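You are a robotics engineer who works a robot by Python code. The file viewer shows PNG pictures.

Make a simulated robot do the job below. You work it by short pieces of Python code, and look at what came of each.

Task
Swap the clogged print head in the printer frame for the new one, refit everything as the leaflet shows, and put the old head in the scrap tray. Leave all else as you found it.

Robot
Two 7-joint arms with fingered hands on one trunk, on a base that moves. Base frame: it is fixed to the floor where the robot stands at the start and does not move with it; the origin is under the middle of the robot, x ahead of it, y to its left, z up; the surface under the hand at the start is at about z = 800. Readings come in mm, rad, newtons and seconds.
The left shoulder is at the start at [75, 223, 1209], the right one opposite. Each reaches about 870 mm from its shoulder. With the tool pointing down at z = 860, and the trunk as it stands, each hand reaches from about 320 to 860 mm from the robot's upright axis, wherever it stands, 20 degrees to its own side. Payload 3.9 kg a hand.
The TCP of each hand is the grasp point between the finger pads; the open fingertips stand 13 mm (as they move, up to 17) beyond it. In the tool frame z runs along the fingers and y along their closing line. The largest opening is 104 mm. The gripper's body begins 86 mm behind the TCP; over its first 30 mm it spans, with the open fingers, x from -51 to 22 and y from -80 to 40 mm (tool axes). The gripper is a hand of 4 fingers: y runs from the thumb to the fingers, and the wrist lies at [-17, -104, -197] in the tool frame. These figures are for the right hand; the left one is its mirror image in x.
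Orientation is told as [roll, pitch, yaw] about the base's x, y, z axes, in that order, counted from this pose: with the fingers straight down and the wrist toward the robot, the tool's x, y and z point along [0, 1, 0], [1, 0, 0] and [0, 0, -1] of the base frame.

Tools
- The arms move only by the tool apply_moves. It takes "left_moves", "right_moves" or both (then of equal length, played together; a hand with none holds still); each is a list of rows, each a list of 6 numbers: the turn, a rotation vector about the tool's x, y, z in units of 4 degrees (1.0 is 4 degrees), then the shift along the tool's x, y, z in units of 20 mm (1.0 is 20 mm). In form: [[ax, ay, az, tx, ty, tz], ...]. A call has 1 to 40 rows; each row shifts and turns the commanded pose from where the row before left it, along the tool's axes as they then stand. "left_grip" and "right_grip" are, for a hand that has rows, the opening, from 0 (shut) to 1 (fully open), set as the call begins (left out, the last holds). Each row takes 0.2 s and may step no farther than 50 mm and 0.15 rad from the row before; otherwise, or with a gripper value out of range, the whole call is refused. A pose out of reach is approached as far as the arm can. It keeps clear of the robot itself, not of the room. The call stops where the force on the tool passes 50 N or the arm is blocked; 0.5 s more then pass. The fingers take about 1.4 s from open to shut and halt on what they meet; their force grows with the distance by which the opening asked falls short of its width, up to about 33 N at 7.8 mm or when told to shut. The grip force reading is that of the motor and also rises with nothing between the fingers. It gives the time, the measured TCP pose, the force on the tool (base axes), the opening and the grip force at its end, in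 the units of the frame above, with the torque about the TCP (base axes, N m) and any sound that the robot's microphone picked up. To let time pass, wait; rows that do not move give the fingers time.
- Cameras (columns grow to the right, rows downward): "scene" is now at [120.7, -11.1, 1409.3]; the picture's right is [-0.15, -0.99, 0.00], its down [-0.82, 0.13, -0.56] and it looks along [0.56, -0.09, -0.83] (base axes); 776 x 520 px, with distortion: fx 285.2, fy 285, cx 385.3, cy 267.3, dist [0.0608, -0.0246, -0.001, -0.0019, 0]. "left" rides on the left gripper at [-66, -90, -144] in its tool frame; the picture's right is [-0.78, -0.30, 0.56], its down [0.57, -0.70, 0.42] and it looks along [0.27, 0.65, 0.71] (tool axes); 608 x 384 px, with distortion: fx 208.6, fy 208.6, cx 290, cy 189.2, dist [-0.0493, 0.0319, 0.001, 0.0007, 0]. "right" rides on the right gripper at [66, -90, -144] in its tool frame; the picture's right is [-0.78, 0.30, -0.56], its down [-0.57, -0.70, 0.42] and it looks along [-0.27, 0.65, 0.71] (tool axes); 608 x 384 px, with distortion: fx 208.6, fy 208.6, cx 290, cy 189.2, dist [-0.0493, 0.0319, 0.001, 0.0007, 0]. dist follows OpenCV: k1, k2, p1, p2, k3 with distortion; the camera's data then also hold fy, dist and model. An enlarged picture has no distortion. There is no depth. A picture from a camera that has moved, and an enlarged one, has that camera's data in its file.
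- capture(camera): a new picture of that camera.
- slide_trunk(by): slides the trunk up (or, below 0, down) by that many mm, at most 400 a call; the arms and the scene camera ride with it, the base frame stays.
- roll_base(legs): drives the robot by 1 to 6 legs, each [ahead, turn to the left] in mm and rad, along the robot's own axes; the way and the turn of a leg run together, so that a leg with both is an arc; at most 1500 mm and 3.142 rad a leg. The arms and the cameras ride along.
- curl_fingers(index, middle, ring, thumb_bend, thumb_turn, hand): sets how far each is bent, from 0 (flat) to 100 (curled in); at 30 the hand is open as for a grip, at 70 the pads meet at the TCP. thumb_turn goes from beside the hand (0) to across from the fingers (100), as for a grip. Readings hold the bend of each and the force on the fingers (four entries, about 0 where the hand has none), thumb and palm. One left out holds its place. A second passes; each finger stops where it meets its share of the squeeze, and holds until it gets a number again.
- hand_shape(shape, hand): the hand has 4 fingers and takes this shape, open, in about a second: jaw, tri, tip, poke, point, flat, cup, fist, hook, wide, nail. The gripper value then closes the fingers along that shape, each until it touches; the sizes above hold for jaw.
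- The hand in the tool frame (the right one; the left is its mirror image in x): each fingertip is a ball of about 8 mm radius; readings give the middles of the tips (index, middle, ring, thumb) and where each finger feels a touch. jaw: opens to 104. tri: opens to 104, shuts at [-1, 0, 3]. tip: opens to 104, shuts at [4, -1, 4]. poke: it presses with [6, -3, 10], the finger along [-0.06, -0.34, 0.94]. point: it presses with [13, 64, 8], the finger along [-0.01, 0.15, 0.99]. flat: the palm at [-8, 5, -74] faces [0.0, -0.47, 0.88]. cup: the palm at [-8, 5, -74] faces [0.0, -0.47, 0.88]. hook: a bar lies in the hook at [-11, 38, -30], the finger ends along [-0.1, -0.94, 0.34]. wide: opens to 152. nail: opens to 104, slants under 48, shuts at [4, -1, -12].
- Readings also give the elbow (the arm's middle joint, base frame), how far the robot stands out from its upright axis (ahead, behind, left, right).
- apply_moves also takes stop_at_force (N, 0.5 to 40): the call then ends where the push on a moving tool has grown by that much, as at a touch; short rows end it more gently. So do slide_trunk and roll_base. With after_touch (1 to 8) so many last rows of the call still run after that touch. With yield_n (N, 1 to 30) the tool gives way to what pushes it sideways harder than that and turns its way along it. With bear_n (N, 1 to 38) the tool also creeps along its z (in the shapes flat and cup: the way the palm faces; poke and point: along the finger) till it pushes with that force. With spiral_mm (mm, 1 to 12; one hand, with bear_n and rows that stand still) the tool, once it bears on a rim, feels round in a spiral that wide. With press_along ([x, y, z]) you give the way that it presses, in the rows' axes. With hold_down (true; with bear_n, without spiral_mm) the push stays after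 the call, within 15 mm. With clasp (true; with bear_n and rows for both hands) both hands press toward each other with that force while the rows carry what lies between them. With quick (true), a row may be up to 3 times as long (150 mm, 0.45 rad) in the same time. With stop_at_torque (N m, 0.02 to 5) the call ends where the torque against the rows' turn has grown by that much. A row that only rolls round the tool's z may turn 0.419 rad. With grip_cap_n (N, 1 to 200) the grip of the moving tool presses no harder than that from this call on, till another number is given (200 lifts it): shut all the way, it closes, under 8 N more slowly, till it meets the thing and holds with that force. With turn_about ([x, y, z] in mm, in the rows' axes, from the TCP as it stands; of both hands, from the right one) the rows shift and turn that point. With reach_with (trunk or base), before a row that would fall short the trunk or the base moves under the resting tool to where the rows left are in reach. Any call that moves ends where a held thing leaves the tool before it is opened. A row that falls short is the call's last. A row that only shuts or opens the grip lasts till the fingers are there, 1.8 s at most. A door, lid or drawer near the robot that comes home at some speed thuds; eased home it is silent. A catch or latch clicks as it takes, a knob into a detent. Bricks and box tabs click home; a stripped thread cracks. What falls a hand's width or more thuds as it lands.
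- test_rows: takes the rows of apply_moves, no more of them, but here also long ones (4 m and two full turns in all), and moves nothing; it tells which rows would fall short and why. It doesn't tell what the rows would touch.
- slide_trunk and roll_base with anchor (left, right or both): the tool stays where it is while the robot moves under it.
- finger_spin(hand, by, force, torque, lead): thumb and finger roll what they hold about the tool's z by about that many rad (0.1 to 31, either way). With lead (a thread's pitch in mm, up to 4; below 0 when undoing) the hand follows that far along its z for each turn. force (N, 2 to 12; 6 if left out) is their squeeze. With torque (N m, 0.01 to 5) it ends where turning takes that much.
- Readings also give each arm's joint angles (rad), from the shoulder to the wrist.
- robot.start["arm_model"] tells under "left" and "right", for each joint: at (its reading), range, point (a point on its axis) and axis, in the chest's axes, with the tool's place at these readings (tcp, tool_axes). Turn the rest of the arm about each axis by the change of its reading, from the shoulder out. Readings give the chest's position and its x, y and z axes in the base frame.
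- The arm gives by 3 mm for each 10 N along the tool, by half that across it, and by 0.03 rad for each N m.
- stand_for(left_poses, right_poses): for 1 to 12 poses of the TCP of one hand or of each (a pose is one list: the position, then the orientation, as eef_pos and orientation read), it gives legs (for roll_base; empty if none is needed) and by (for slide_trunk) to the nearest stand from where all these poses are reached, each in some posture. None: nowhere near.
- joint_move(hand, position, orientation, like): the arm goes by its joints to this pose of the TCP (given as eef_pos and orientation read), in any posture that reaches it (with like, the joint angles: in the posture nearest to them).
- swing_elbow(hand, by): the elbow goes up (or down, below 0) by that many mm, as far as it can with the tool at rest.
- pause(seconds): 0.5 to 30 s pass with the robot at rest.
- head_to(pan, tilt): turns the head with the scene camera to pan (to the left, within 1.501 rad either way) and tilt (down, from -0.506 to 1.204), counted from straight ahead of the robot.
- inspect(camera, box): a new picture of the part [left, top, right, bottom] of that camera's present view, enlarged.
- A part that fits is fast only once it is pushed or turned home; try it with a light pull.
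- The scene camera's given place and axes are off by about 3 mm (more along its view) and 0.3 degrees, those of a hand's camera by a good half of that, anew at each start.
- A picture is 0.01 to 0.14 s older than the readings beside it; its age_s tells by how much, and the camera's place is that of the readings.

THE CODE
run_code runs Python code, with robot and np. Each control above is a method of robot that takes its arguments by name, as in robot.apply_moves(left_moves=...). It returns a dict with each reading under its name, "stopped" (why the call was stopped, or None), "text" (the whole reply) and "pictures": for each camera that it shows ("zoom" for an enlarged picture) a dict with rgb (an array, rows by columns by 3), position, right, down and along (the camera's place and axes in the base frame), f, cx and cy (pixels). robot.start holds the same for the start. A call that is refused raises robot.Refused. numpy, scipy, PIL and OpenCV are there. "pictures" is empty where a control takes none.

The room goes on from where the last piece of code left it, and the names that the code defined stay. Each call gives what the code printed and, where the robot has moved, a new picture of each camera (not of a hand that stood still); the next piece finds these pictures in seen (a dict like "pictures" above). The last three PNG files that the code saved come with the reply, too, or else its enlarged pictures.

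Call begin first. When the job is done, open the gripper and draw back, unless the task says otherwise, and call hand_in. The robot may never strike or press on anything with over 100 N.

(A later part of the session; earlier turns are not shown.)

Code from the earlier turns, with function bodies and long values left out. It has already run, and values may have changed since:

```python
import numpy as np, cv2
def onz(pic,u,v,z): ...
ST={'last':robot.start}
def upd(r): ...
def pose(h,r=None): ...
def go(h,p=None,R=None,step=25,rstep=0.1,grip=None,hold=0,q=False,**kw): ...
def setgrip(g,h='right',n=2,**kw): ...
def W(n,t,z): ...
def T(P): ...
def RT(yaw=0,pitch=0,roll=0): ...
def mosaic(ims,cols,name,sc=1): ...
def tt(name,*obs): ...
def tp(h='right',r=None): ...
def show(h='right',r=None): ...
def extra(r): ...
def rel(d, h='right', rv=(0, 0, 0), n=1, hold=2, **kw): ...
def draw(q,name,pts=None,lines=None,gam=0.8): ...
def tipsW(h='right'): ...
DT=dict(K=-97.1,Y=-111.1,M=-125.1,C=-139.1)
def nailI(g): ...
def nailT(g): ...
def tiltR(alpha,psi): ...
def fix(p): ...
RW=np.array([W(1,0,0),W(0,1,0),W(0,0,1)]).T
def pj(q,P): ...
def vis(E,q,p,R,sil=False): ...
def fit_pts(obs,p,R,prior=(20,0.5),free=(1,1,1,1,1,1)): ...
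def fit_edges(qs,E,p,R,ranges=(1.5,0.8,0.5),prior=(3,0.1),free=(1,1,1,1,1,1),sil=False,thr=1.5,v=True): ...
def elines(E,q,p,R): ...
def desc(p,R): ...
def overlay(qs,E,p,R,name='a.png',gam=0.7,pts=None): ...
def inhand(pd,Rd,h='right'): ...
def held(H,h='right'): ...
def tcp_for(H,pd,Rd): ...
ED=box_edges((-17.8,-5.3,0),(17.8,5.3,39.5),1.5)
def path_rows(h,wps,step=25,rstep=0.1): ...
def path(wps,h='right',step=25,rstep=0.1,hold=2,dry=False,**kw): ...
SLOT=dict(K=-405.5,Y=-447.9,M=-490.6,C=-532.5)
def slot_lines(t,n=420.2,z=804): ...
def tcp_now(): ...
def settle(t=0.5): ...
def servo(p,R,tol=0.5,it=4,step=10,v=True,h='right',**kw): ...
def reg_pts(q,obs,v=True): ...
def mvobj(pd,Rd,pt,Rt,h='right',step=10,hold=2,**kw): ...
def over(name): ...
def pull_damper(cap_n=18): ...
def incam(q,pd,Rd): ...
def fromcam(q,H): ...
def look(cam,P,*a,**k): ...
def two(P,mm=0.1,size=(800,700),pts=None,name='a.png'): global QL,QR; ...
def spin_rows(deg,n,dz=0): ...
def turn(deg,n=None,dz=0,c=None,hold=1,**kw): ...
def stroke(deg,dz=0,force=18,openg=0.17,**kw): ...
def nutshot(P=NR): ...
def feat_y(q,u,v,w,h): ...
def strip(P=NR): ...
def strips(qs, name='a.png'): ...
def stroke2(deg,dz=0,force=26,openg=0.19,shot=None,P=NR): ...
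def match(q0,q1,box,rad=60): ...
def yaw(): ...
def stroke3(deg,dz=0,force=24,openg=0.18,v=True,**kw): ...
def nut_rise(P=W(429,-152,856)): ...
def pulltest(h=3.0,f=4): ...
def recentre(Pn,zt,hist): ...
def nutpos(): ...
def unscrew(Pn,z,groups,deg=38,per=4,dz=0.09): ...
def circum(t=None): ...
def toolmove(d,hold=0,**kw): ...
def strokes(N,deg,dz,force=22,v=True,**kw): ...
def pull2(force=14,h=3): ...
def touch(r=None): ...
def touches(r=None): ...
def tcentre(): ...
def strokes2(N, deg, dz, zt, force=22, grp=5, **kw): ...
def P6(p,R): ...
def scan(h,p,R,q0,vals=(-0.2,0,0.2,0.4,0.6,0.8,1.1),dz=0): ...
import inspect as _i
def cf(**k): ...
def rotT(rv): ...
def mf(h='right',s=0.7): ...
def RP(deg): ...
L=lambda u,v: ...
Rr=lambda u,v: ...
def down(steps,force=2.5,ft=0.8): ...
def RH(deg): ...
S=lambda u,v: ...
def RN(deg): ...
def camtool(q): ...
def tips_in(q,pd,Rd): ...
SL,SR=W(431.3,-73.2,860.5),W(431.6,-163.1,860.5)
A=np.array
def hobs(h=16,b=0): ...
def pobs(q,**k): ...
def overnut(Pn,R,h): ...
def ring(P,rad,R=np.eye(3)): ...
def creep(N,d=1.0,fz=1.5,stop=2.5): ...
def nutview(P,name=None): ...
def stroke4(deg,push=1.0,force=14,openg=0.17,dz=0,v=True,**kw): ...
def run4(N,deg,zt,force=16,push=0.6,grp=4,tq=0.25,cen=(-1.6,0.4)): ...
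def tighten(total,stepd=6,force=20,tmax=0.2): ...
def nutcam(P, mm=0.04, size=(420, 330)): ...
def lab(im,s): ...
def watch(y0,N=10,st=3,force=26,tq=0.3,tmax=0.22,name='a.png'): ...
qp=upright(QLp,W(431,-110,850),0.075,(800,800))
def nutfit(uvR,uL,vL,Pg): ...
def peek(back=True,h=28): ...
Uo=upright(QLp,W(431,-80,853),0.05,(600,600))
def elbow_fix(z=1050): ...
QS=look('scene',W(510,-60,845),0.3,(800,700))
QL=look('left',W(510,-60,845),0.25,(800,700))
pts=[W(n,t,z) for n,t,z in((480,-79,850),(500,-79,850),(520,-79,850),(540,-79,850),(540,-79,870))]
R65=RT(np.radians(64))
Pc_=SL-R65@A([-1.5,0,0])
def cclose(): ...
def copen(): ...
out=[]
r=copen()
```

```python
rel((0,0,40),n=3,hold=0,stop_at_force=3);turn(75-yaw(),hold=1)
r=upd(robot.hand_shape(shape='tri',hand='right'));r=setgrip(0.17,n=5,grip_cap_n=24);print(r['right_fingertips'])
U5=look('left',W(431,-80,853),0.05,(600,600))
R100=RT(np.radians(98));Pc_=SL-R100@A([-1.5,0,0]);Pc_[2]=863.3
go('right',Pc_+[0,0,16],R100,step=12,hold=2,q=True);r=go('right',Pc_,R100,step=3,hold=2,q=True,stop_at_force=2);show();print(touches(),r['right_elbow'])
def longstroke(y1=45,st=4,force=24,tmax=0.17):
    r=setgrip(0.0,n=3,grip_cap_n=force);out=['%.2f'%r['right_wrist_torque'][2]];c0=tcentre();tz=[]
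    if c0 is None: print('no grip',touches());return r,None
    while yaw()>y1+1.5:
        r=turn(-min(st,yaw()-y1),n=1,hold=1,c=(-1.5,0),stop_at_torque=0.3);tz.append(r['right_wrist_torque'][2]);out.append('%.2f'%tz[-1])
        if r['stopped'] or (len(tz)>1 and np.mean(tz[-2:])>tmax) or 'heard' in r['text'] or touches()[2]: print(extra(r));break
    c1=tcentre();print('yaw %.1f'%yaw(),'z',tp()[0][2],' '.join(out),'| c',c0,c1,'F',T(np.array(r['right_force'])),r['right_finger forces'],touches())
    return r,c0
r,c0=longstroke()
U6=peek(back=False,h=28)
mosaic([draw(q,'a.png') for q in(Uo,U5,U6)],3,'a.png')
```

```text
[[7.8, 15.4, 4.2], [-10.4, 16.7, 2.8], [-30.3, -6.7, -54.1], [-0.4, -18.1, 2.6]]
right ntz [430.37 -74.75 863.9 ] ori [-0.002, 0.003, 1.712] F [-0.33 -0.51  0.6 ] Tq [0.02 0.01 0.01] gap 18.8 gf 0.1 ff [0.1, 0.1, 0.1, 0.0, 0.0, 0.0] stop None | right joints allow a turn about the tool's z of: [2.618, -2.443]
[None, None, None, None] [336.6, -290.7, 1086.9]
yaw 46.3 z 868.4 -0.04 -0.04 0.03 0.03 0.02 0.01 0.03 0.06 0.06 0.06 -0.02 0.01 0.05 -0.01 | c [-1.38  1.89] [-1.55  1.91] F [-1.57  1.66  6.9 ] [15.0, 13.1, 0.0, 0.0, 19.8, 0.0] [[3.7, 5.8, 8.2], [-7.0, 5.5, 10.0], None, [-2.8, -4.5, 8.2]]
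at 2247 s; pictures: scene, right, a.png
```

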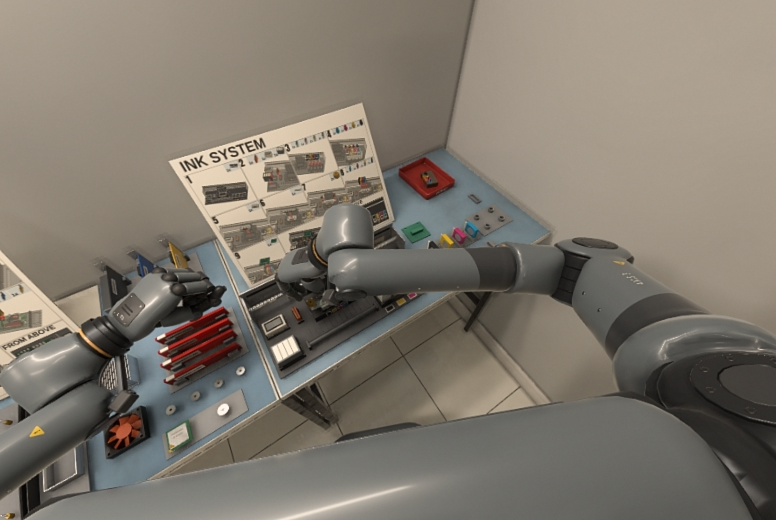

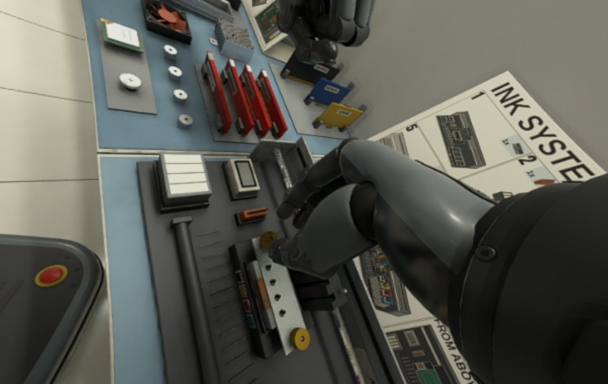

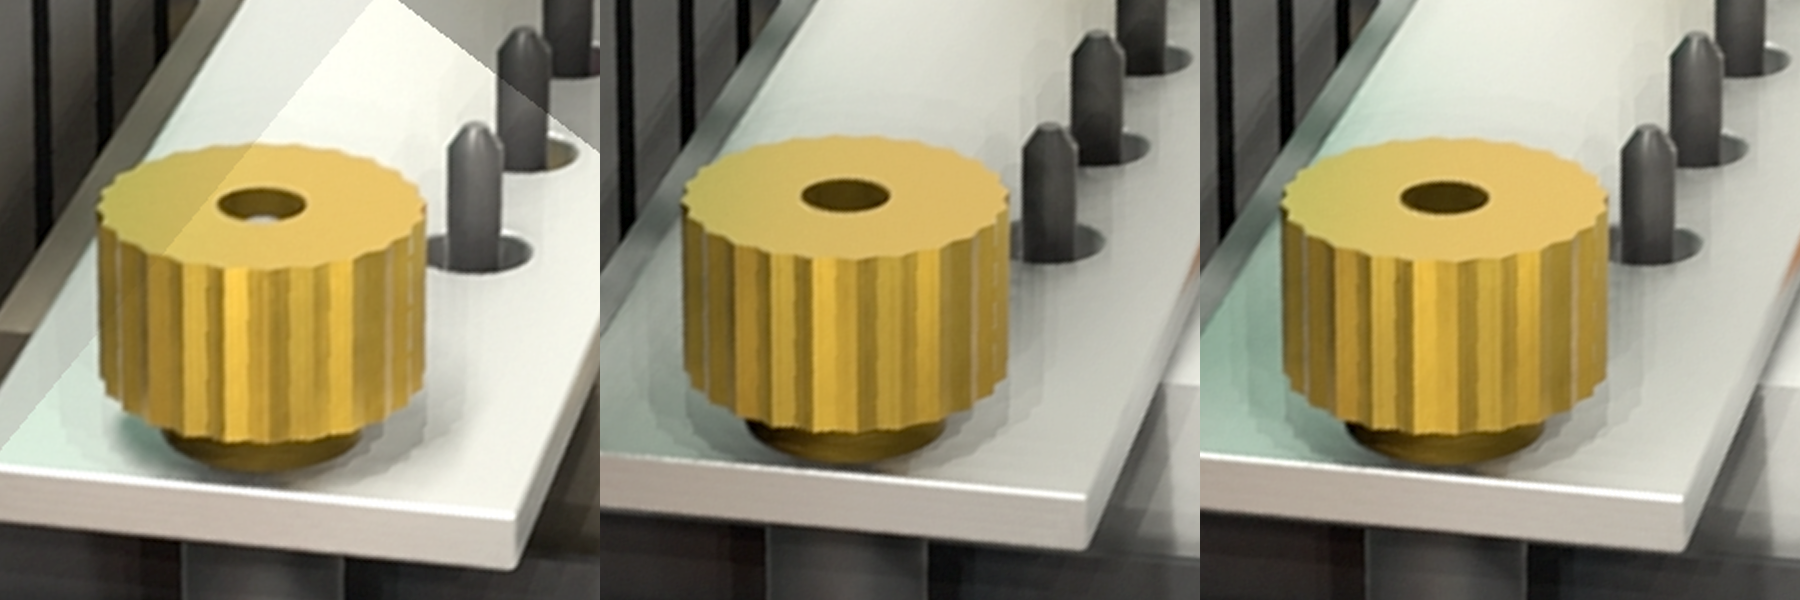

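```python
OFFL=np.zeros(3)
def approachL(yw=98):
    global OFFL
    R=RT(np.radians(yw));P=SL-R@A([-1.5,0,0])+OFFL;P[2]=865.0
    if ST['last']['right_elbow'][2]>1110:
        go('right',P+[0,0,25],R,step=15,hold=1,q=True);upd(robot.swing_elbow(hand='right',by=float(1065-ST['last']['right_elbow'][2])))
    go('right',P+[0,0,13],R,step=12,hold=2,q=True);r=go('right',P,R,step=4,hold=2,q=True,stop_at_force=2)
    for i in range(9):
        if max(r['right_finger forces'])>0.35 or r['stopped']: break
        r=rel((0,0,-0.6),hold=2)
    print('down at',tp()[0],r['right_finger forces'],touches())
    rel((0,0,0.4),hold=1)
for k in range(4):
    approachL()
    r,c0=longstroke(force=18)
    if c0 is not None: OFFL+=0.5*RT(np.radians(98))@np.r_[c0-[-1.6,0.4],0]
    setgrip(0.17,n=1);rel((0,0,14),n=2,hold=0)
    if r['stopped'] or yaw()>50: break
rel((0,0,16),n=2,hold=2)
U7=look('left',W(431,-80,853),0.05,(600,600))
mosaic([draw(q,'a.png') for q in(Uo,U6,U7)],3,'a.png')
```

```text
down at [428.85 -72.99 862.8 ] [0.0, 0.0, 0.1, 0.2, 0.8, 0.0] [None, None, None, [6.6, -21.6, 8.3]]
yaw 46.1 z 864.0 0.06 0.00 0.03 0.03 0.02 0.05 0.03 0.05 0.03 0.06 0.04 0.02 0.03 0.04 | c [-2.66  1.08] [-2.46  1.36] F [-2.09 -0.29 -0.6 ] [10.8, 8.9, 0.0, 0.1, 16.2, 0.1] [[3.9, 5.1, 4.1], [-8.5, 5.6, 3.9], None, [0.0, -5.6, 2.8]]
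down at [429.44 -74.89 862.3 ] [0.0, 0.0, 0.1, 0.0, 1.1, 0.0] [None, None, None, [2.7, -21.1, 13.5]]
yaw 46.0 z 861.2 -0.02 0.01 0.01 0.04 0.04 0.02 0.02 0.00 0.06 0.01 0.06 0.01 0.08 0.05 | c [-2.37  0.76] [-2.    0.23] F [-3.21 -0.35 -0.3 ] [11.7, 7.2, 0.1, 0.1, 16.7, 0.0] [[4.0, 4.9, 4.6], [-6.7, 6.2, 3.4], None, [-0.4, -7.2, 2.9]]
down at [430.5  -73.71 862.3 ] [0.1, 0.0, 0.1, 0.0, 1.7, 0.0] [None, None, None, [3.0, -21.5, 13.0]]
yaw 46.1 z 862.4 0.02 0.04 0.06 0.06 0.02 0.07 0.09 0.03 0.08 0.05 0.06 0.05 0.05 0.06 | c [-1.88  1.14] [-1.93  1.14] F [-1.34 -2.58  0.3 ] [10.1, 7.1, 0.1, 0.0, 16.1, 0.0] [[3.8, 5.9, 4.3], [-7.9, 5.6, 2.2], None, [0.5, -5.9, 3.6]]
down at [432.08 -71.56 861.7 ] [0.0, 0.0, 0.0, 0.0, 1.7, 0.0] [None, None, None, [4.0, -20.9, 13.5]]
yaw 45.7 z 862.3 0.01 0.02 0.02 0.06 0.01 0.04 0.03 0.05 0.06 0.04 0.06 0.11 0.08 0.05 | c [ 0.24 -0.68] [-1.42 -1.02] F [-0.77 -4.03 -0.7 ] [10.6, 8.4, 0.0, 0.0, 17.9, 0.0] [[3.4, 4.8, 4.1], [-8.3, 2.1, 3.2], None, [0.2, -8.4, 2.5]]
at 2326 s; pictures: scene, a.png
```

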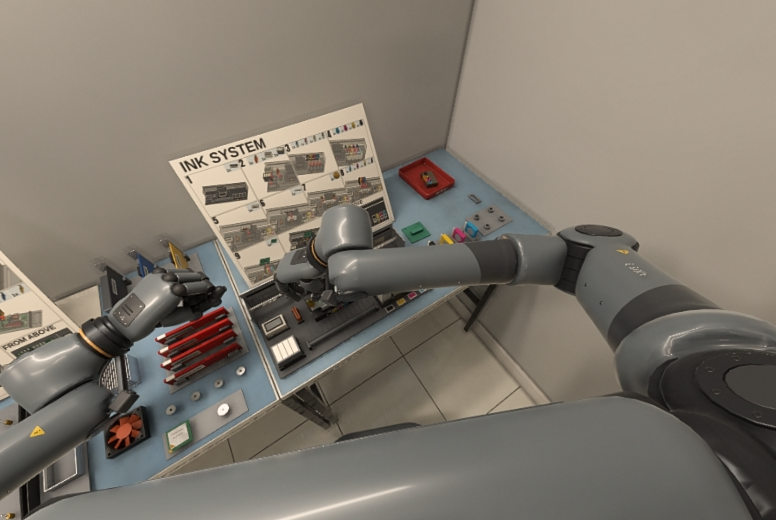

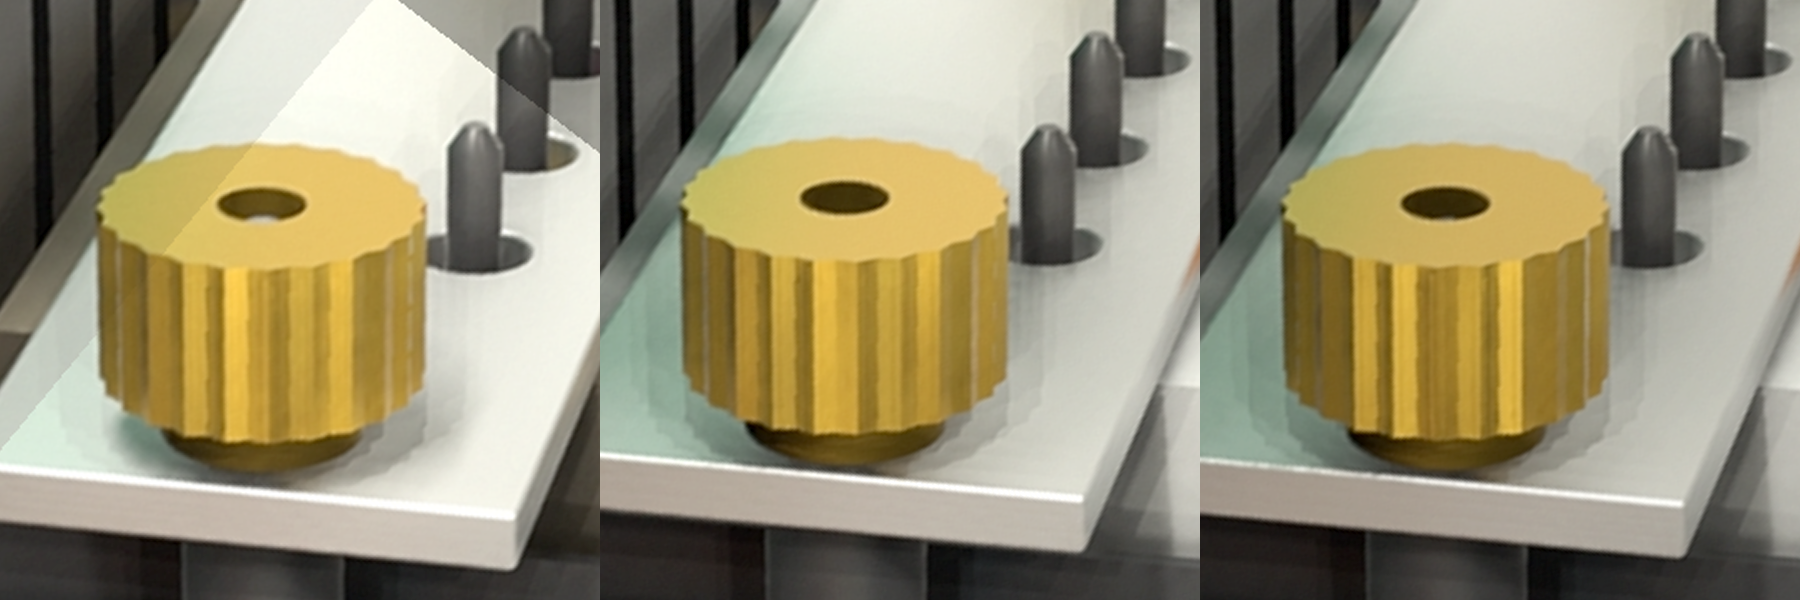

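```python
for k in range(3):
    approachL()
    r,c0=longstroke(force=22,tmax=0.135)
    if c0 is not None: OFFL+=0.5*RT(np.radians(98))@np.r_[c0-[-1.6,0.4],0]
    y=yaw();setgrip(0.14 if y>64 else 0.17,n=1);rel((0,0,14),n=2,hold=0)
    if r['stopped'] or y>50: break
rel((0,0,16),n=2,hold=2)
U8=look('left',W(431,-80,853),0.05,(600,600))
mosaic([draw(q,'a.png') for q in(Uo,U7,U8)],3,'a.png')
```

```text
down at [431.49 -72.94 863.2 ] [0.0, 0.1, 0.0, 0.0, 1.4, 0.0] [None, None, None, [4.3, -21.4, 13.2]]
right joints allow a turn about the tool's z of: [1.571, -3.491]
yaw 46.3 z 862.8 -0.04 0.01 0.04 0.10 0.09 0.07 0.09 0.08 0.11 0.11 0.07 0.12 0.15 0.18 | c [-1.69 -1.08] [-1.86 -0.04] F [-0.56 -2.05  0.1 ] [14.6, 13.8, 0.0, 0.1, 23.1, 0.0] [[3.4, 5.7, 2.5], [-8.9, 3.3, 3.5], None, [-1.2, -7.8, 2.4]]
down at [431.04 -74.71 862.8 ] [0.1, 0.0, 0.0, 0.0, 1.9, 0.0] [None, None, None, [4.4, -20.9, 11.7]]
yaw 46.3 z 861.3 0.04 0.06 0.09 0.11 0.15 0.09 0.08 0.05 0.08 0.08 0.10 0.09 0.12 0.14 | c [-0.32  1.79] [-2.3   1.16] F [-5.36 -0.29  0.9 ] [15.9, 10.7, 0.0, 0.0, 20.1, 0.0] [[4.0, 5.7, 3.5], [-8.2, 6.2, 2.8], None, [-1.0, -6.5, 1.8]]
down at [427.18 -73.57 862.2 ] [0.0, 0.0, 0.0, 0.0, 1.8, 0.0] [None, None, None, [5.5, -21.9, 7.4]]
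right joints allow a turn about the tool's z of: [1.92, -3.142]
yaw 62.8 z 861.4 -0.02 0.03 0.02 0.02 0.02 0.03 0.06 0.09 0.14 0.17 | c [-3.58  0.34] [-5.3  1.4] F [-3.86  2.66  0.7 ] [8.0, 16.7, 0.1, 0.1, 18.3, 0.0] [[2.1, 2.6, 2.8], [-9.2, 7.8, 4.1], None, [-2.9, -5.7, 1.2]]
at 2382 s; pictures: scene, right, a.png
```

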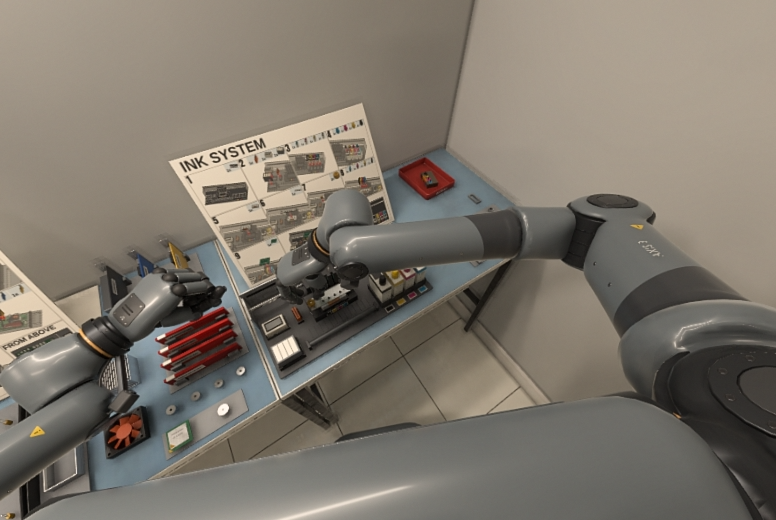

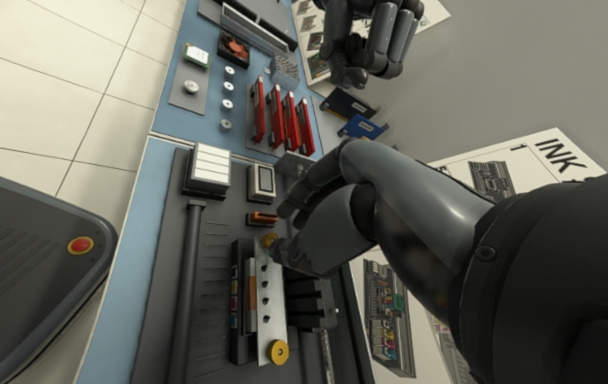

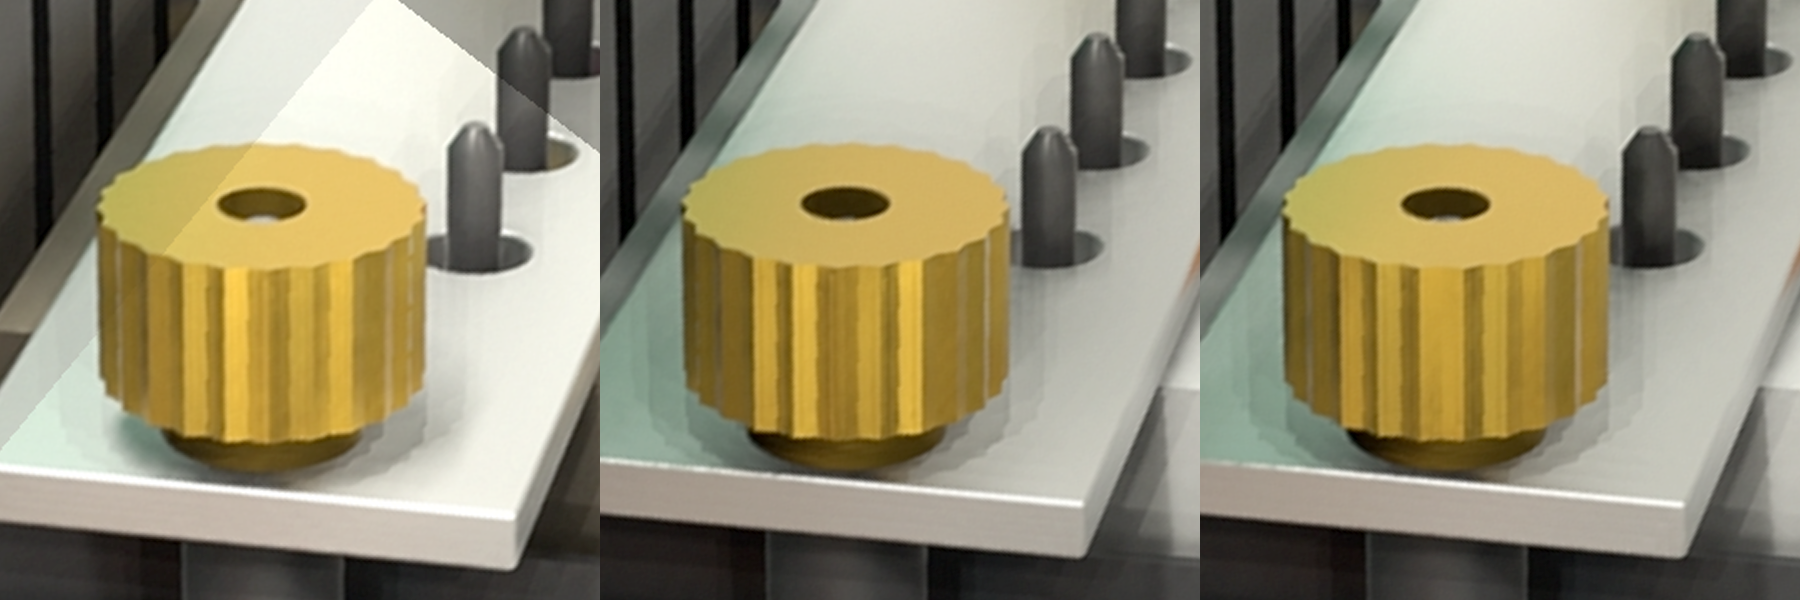

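```python
p,R=pose('right');R17=RT(np.radians(-17));P=SR-R17@A([-1.5,0,0]);P[2]=865
r=path([(np.r_[p[:2],930],R),(np.r_[P[:2],930],R17)],hold=0)
if r['right_elbow'][2]>1080: r=upd(robot.swing_elbow(hand='right',by=float(1040-r['right_elbow'][2])))
setgrip(0.18,n=1);go('right',P+[0,0,14],R17,step=12,hold=2,q=True,stop_at_force=3);r=go('right',P,R17,step=4,hold=2,q=True,stop_at_force=2)
for i in range(5):
    if max(r['right_finger forces'])>0.35 or r['stopped']: break
    r=rel((0,0,-0.6),hold=2)
show();print(touches(),r['right_elbow'])
grab=nutcam(W(431.5,-163,856))
r=watch(-17,N=10,st=3.6,force=22,tmax=0.155)
```

```text
right ntz [ 433.83 -162.39  930.4 ] ori [0.001, -0.004, -0.3] F [-0.7  -0.35 -0.3 ] Tq [ 0.01 -0.01 -0.02] gap 19.0 gf 0.0 ff [0.0, 0.0, 0.0, 0.0, 0.0, 0.1] stop None | right joints allow a turn about the tool's z of: [0.524, -4.538]
right ntz [ 434.68 -162.43  862.3 ] ori [-0.0, -0.003, -0.297] F [ 0.06 -0.35  0.8 ] Tq [ 0.    0.   -0.01] gap 19.1 gf 0.1 ff [0.1, 0.1, 0.1, 0.0, 0.2, 0.0] stop None | right joints allow a turn about the tool's z of: [0.698, -4.363]
[None, None, None, None] [282.4, -342.6, 1041.2]
[[2.3, 1.0, 2.3], [-8.1, 5.9, 3.9], None, [-0.6, -5.7, 1.6]] [6.7, 20.3, 0.0, 0.1, 20.3, 0.1] [ 8.14  4.42 -0.5 ]
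at 2404 s; pictures: scene, right, a.png
```

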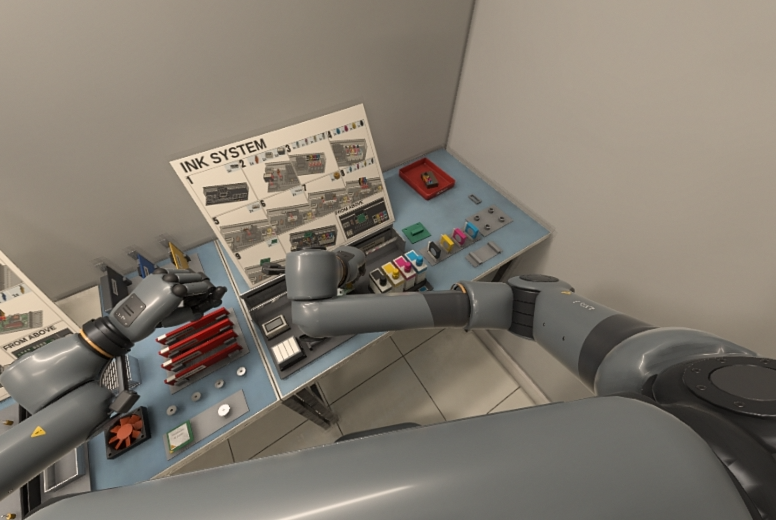

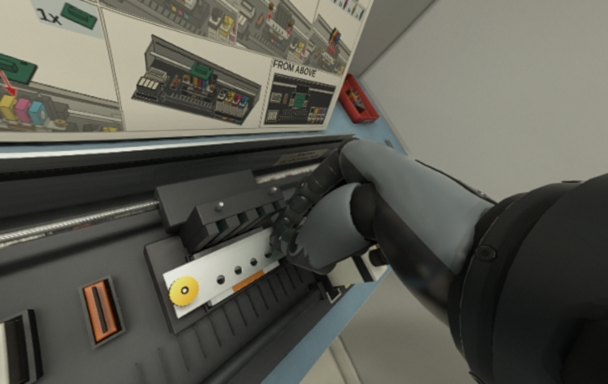

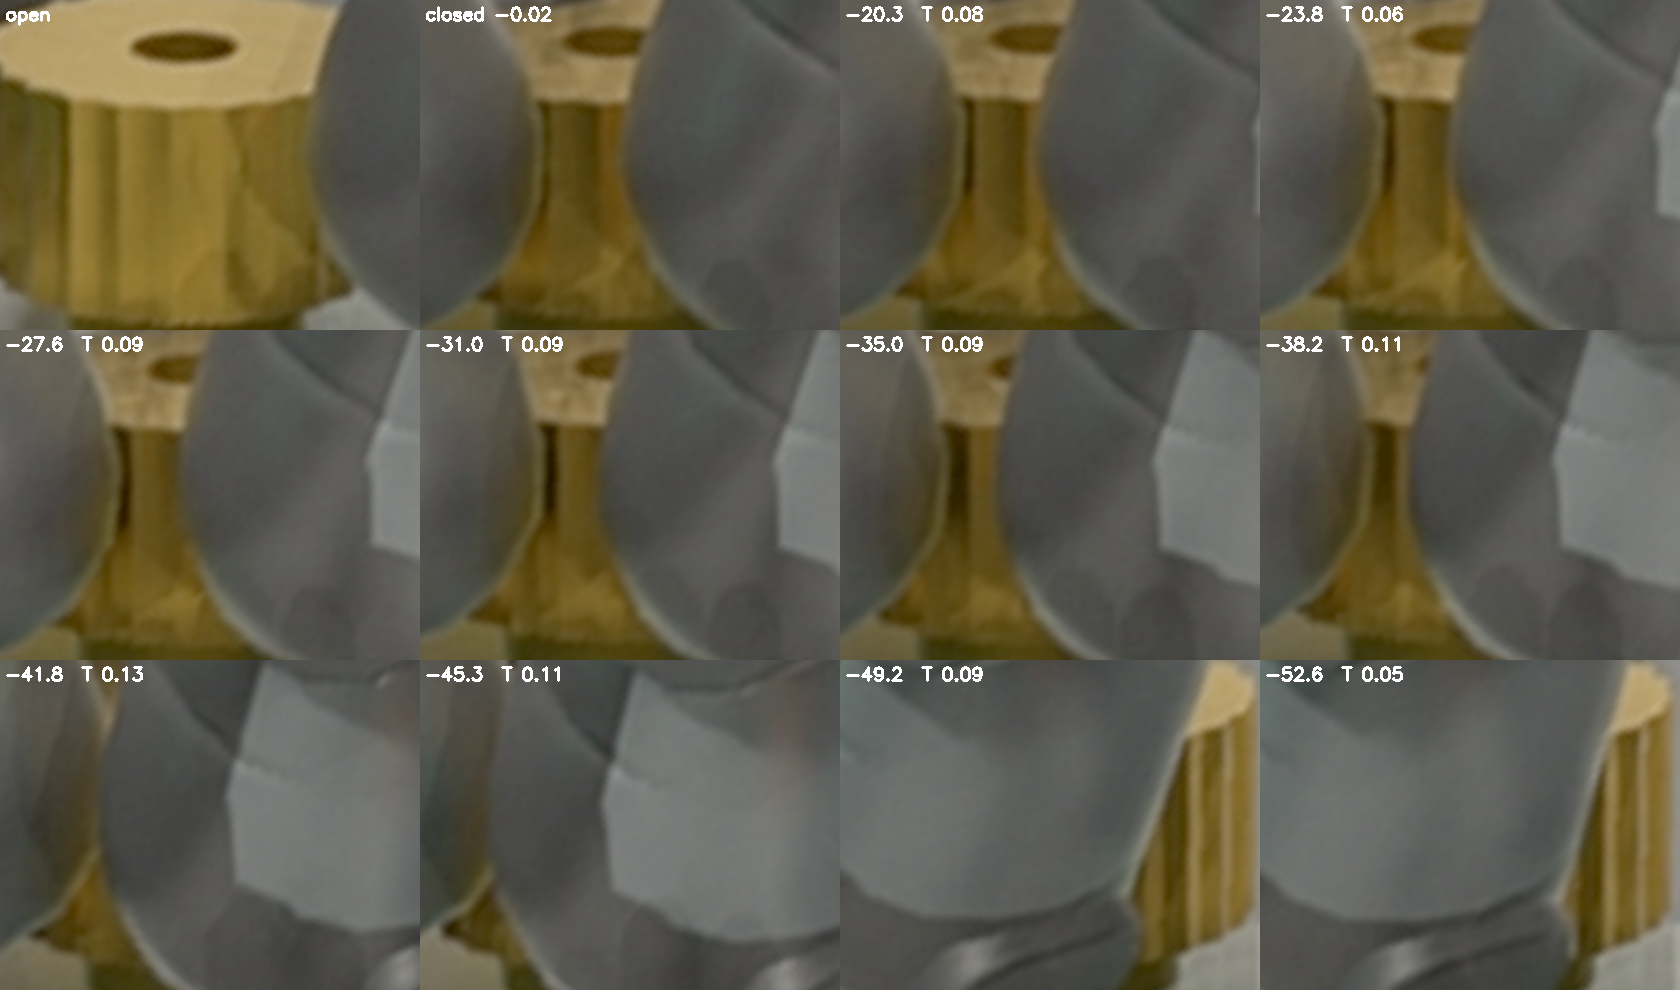

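```python
r=setgrip(0.2,n=2);rel((-2.2,-0.3,0.3),hold=1);r=turn(-17-yaw(),c=(-1.5,0));show();print(touches())
r=setgrip(0.0,n=3,grip_cap_n=8);c=tcentre();print(touches(),c,r['right_force'])
r=setgrip(0.18,n=1)
if c is not None: toolmove([0.8*(c[0]+1.6),0.8*(c[1]-0.3),0],hold=1)
r=watch(-17,N=10,st=3.6,force=22,tmax=0.16)
```

```text
right ntz [ 431.88 -162.85  862.3 ] ori [-0.005, -0.003, -0.298] F [-0.09  0.04 -0.2 ] Tq [-0.   -0.01  0.01] gap 22.0 gf 0.0 ff [0.0, 0.0, 0.0, 0.0, 0.0, 0.0] stop None | right joints allow a turn about the tool's z of: [0.698, -4.363]
[None, None, None, None]
[[4.1, 7.5, 2.8], [-6.6, 5.2, 2.2], None, [-0.1, -7.6, 2.4]] [0.01 0.5 ] [0.3, -0.1, -0.3]
right joints allow a turn about the tool's z of: [0.175, -5.061]
[[4.0, 5.3, 3.9], [-8.4, 6.6, 4.0], None, [-0.8, -6.0, 2.4]] [14.1, 12.8, 0.0, 0.0, 19.5, 0.0] [ 1.42  2.76 -0.1 ]
at 2422 s; pictures: scene, right, a.png
```

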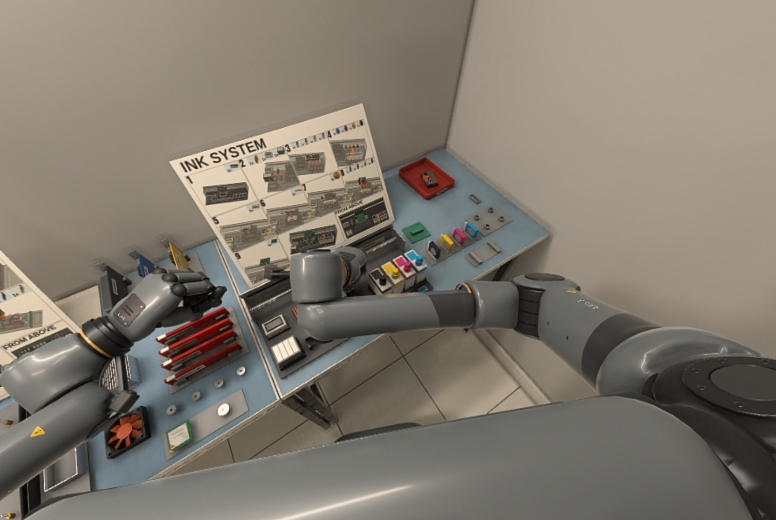

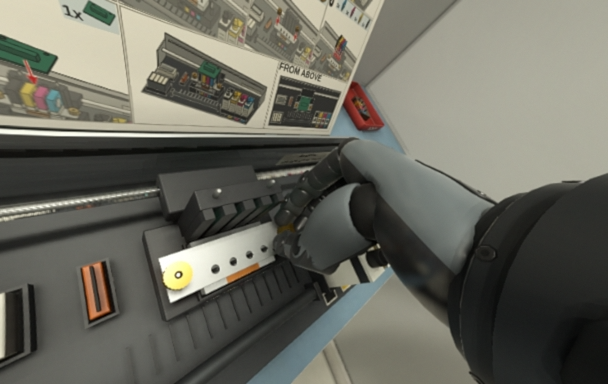

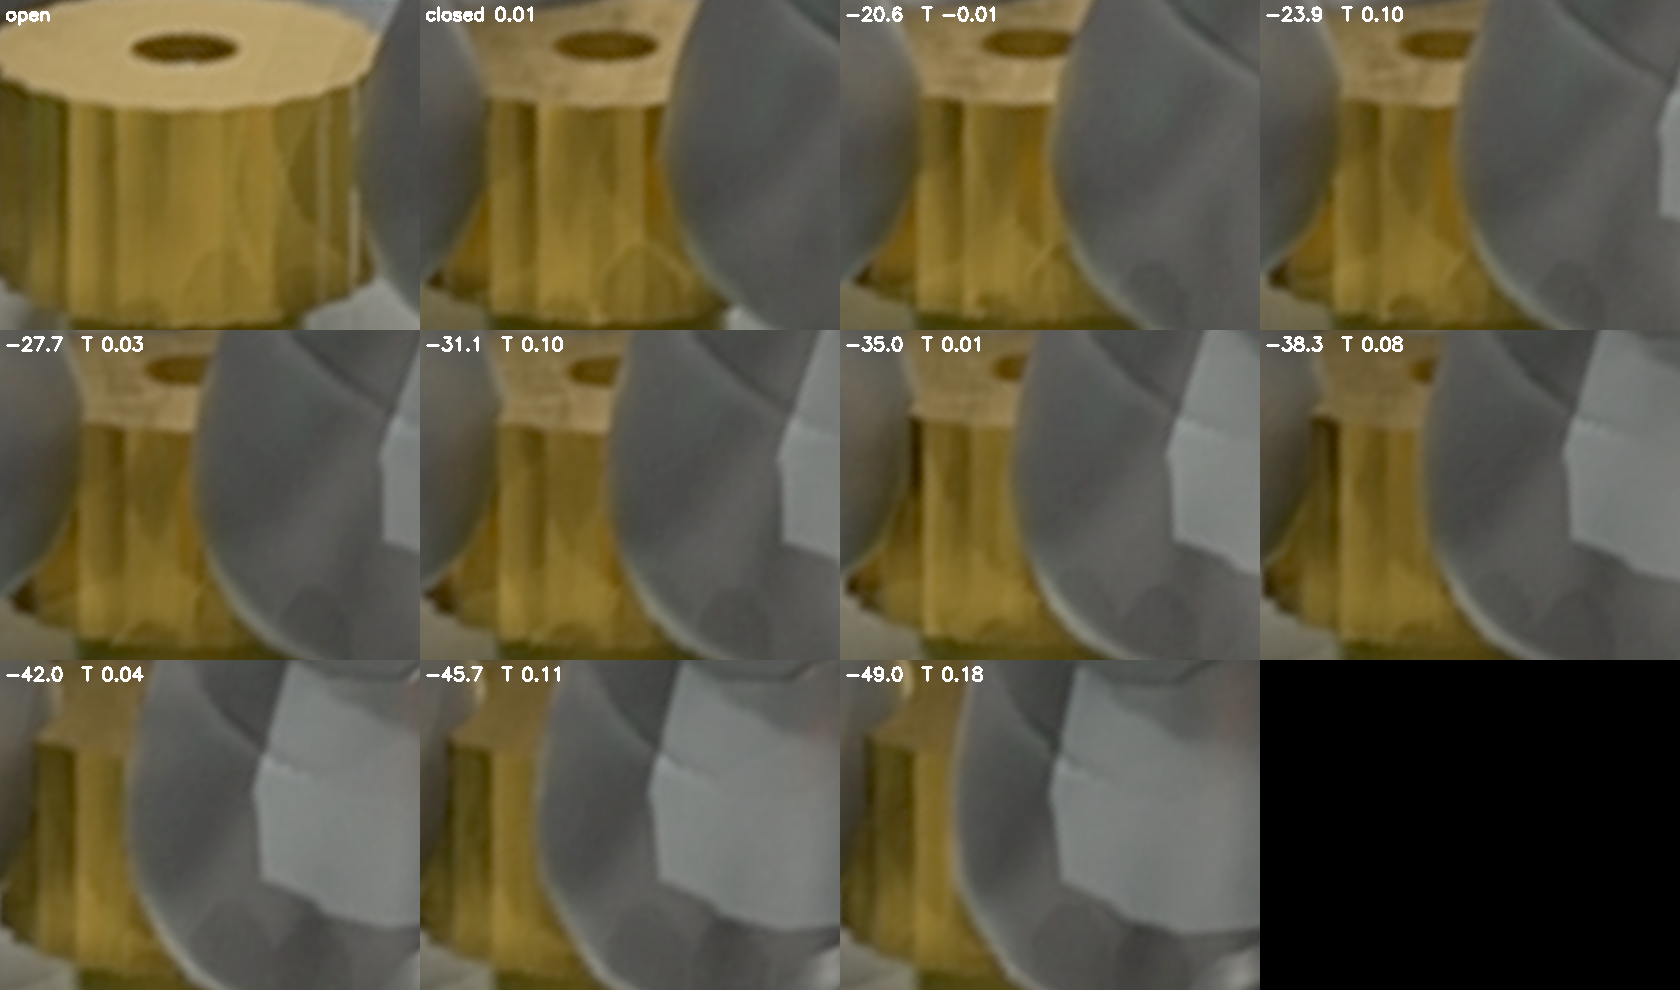

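```python
r=setgrip(0.2,n=2);r=turn(-22-yaw(),c=(-1.5,0));r=rel((0,0,70),n=4,hold=2,stop_at_force=3);show()
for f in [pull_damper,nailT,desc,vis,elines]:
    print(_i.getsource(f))
print([(np.round(a,1).tolist(),np.round(b,1).tolist()) for a,b,_,_ in ED])
print(DT,SLOT)
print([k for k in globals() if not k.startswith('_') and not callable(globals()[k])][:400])
qn=look('left',W(431,-110,850),0.075,(800,800))
mosaic([draw(q,'a.png') for q in(qp,qn)],2,'a.png')
```

```text
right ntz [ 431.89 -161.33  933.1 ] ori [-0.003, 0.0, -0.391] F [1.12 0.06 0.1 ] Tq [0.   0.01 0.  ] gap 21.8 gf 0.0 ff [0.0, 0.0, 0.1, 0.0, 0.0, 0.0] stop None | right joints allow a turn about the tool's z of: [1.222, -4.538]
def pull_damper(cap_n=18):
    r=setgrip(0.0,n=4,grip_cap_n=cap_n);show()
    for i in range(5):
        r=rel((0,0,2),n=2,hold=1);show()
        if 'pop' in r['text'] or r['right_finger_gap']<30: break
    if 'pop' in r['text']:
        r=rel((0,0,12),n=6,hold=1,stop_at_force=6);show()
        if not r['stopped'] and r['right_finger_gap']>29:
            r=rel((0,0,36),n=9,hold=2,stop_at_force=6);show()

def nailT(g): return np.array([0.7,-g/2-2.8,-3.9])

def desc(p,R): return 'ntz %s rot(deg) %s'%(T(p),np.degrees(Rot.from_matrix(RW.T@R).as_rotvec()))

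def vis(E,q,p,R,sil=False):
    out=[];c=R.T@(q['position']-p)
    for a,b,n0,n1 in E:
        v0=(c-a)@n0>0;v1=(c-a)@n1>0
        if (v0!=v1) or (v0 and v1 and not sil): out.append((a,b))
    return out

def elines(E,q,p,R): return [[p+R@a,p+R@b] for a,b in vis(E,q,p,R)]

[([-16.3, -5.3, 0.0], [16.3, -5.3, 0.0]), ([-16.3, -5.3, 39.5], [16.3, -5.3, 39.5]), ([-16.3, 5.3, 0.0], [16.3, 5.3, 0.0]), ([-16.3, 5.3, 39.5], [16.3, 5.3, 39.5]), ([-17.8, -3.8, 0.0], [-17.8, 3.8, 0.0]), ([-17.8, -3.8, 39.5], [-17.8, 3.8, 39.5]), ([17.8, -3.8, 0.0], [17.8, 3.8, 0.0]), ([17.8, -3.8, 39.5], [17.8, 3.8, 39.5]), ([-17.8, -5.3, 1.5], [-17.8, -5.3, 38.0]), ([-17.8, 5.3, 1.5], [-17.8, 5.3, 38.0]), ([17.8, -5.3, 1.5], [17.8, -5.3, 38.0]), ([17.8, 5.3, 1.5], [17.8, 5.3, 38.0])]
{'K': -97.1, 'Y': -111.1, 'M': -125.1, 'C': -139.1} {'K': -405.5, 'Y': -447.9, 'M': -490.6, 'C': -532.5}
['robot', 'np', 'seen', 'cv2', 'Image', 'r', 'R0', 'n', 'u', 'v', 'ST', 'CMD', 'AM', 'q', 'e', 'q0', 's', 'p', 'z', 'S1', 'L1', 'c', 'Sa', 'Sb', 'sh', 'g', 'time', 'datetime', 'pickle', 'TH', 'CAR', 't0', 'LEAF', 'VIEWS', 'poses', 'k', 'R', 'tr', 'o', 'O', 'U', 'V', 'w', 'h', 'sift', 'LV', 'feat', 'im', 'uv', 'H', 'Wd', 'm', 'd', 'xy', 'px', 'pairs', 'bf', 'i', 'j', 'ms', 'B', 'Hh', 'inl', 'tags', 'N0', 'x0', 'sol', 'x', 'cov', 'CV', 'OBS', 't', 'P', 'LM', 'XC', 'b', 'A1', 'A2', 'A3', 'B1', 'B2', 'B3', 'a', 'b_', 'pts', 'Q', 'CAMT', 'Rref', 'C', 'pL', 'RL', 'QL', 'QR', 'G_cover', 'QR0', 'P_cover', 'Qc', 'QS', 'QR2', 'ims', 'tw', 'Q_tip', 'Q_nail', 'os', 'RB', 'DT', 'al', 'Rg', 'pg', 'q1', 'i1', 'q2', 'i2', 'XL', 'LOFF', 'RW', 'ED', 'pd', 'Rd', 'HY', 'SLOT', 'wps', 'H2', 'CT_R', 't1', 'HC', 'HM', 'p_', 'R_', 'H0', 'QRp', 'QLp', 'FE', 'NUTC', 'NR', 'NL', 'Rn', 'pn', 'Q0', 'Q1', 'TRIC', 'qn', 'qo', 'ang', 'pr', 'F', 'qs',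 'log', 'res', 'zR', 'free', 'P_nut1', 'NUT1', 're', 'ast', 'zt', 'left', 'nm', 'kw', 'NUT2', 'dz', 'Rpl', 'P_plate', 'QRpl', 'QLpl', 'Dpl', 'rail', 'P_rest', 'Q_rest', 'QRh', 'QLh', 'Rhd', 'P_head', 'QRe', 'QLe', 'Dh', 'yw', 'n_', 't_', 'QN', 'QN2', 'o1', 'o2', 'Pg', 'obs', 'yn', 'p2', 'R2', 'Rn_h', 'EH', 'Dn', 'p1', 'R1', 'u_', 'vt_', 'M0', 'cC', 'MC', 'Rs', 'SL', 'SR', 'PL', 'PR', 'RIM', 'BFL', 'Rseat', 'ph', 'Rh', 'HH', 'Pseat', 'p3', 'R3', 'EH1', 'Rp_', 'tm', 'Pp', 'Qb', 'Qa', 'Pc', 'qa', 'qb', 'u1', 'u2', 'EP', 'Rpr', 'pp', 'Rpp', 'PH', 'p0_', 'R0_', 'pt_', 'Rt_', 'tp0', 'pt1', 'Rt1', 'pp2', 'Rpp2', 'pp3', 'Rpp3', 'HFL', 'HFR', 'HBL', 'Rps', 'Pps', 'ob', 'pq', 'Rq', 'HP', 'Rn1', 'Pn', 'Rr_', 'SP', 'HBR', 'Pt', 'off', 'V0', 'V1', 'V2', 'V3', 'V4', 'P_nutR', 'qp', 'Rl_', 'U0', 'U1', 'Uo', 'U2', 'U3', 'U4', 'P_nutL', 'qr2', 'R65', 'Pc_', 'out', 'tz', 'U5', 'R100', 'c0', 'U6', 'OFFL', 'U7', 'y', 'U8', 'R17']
at 2428 s; pictures: scene, right, a.png
```

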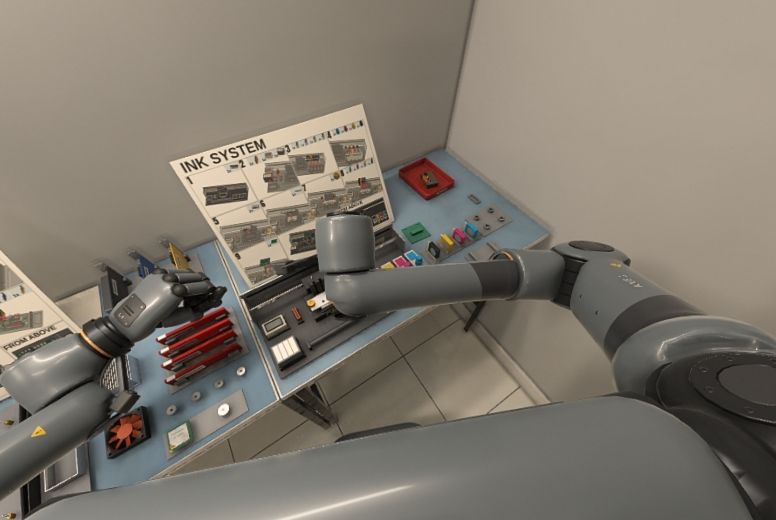

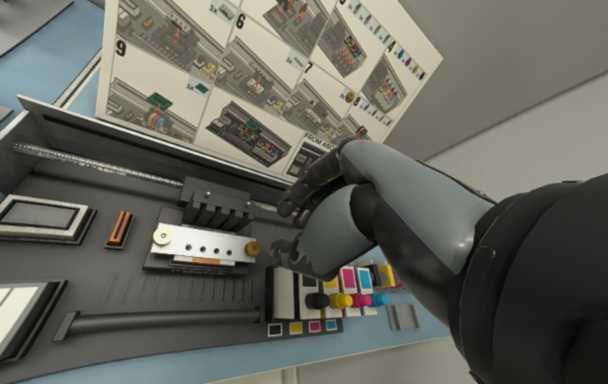

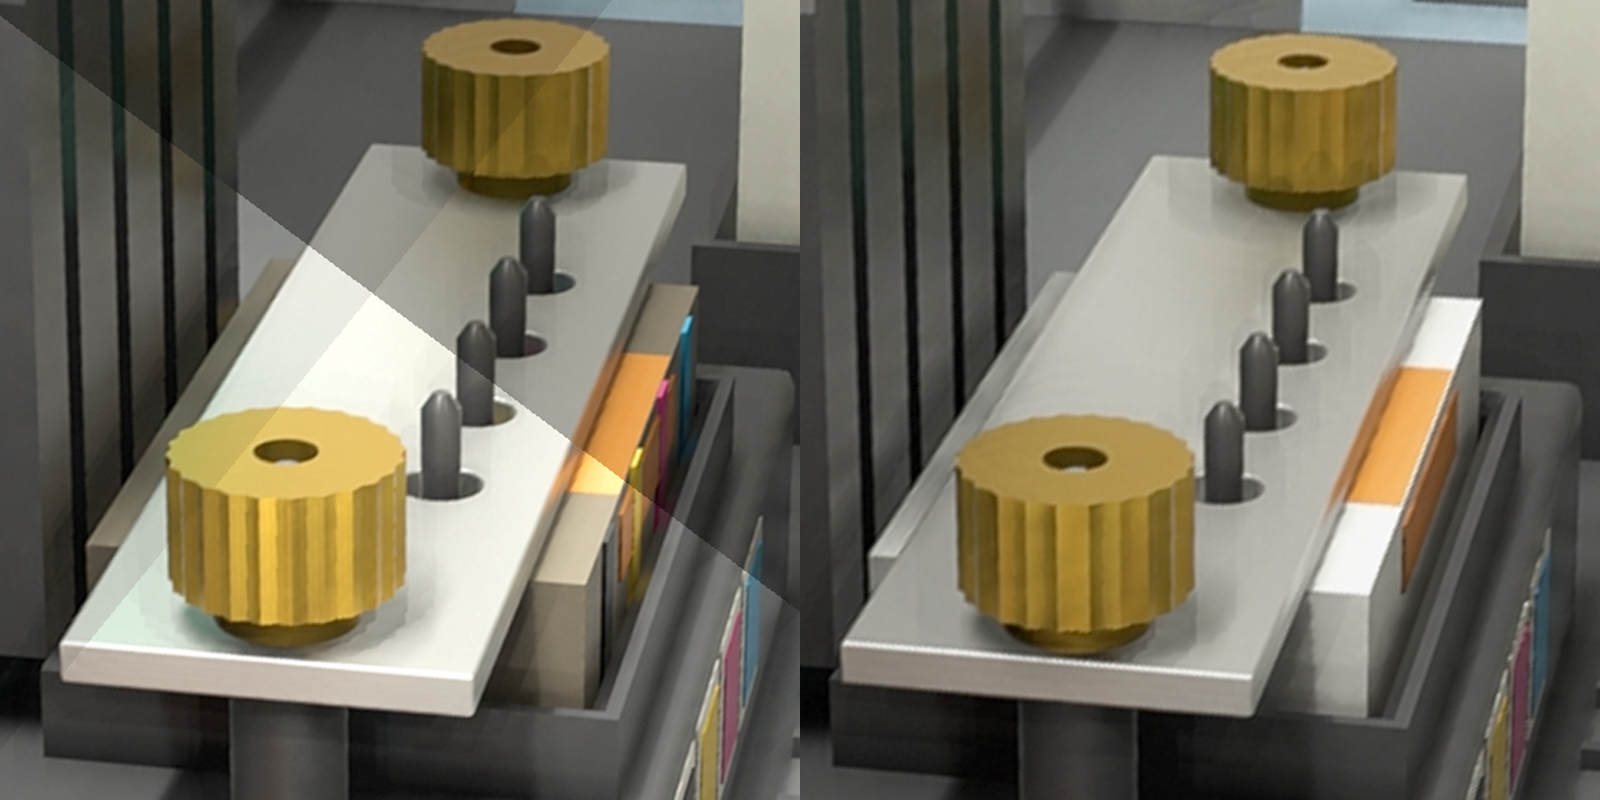

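```python
p,R=pose('right');Rg=tiltR(21,-8.5)
r=path([(np.r_[p[:2],960],R),(W(440,-330,965),RT(np.radians(-10))),(W(420,-480,930),Rg)],hold=0)
r=upd(robot.hand_shape(shape='nail',hand='right'));r=setgrip(0.42,n=6,grip_cap_n=8);print(r['right_finger_gap'],r['right_fingertips'])
RD0=RW.copy()
def dam0(c): return W(420.2,SLOT[c],802.5)
def gpose(pd,Rd,g=43.5):
    R=Rd@RW.T@Rg
    return pd+Rd@A([17.8+3,1.0,39.5])-R@nailI(g),R
pg,R=gpose(dam0('C'),RD0);print(T(pg))
r=path([(pg+[0,0,22],R)],step=15);print(r['right_joint angles'],r['right_elbow'])
QR=look('right',dam0('C')+[0,0,25],0.13,(800,800));QS=look('scene',dam0('C')+[0,0,25],0.15,(800,800))
pd,Rd=fit_edges([QR],ED,dam0('C'),RD0,ranges=(2.5,1.2,0.6),free=(1,1,1,0,0,1));print(desc(pd,Rd))
overlay([QR,QS],ED,pd,Rd,pts=list(tipsW()))
```

```text
right ntz [ 422.03 -480.55  929.5 ] ori [0.055, -0.358, -0.158] F [-0.61  0.59  0.6 ] Tq [-0.   -0.01  0.02] gap 21.8 gf 0.0 ff [0.0, 0.0, 0.0, 0.0, 0.0, 0.0] stop None | right joints allow a turn about the tool's z of: [2.269, -0.349]
43.9 [[10.0, 28.7, -12.1], [-10.9, -3.3, -45.9], [-29.7, -7.3, -54.2], [0.3, -30.4, -13.3]]
[ 419.66 -537.46  829.52]
right ntz [ 418.85 -536.52  851.  ] ori [0.051, -0.365, -0.156] F [ 0.11  0.5  -0.7 ] Tq [-0.02  0.01  0.01] gap 43.9 gf 0.0 ff [0.0, 0.0, 0.0, 0.0, 0.0, 0.1] stop None | right joints allow a turn about the tool's z of: [3.84, -5.411]
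[0.141, 1.225, -0.653, 1.796, 0.353, -0.244, 0.887] [121.8, -488.5, 1099.2]
edge fit n 192 median mm 0.114
ntz [ 417.99 -531.38  803.55] rot(deg) [ 0.    0.   -0.25]
at 2438 s; pictures: scene, right, a.png
```

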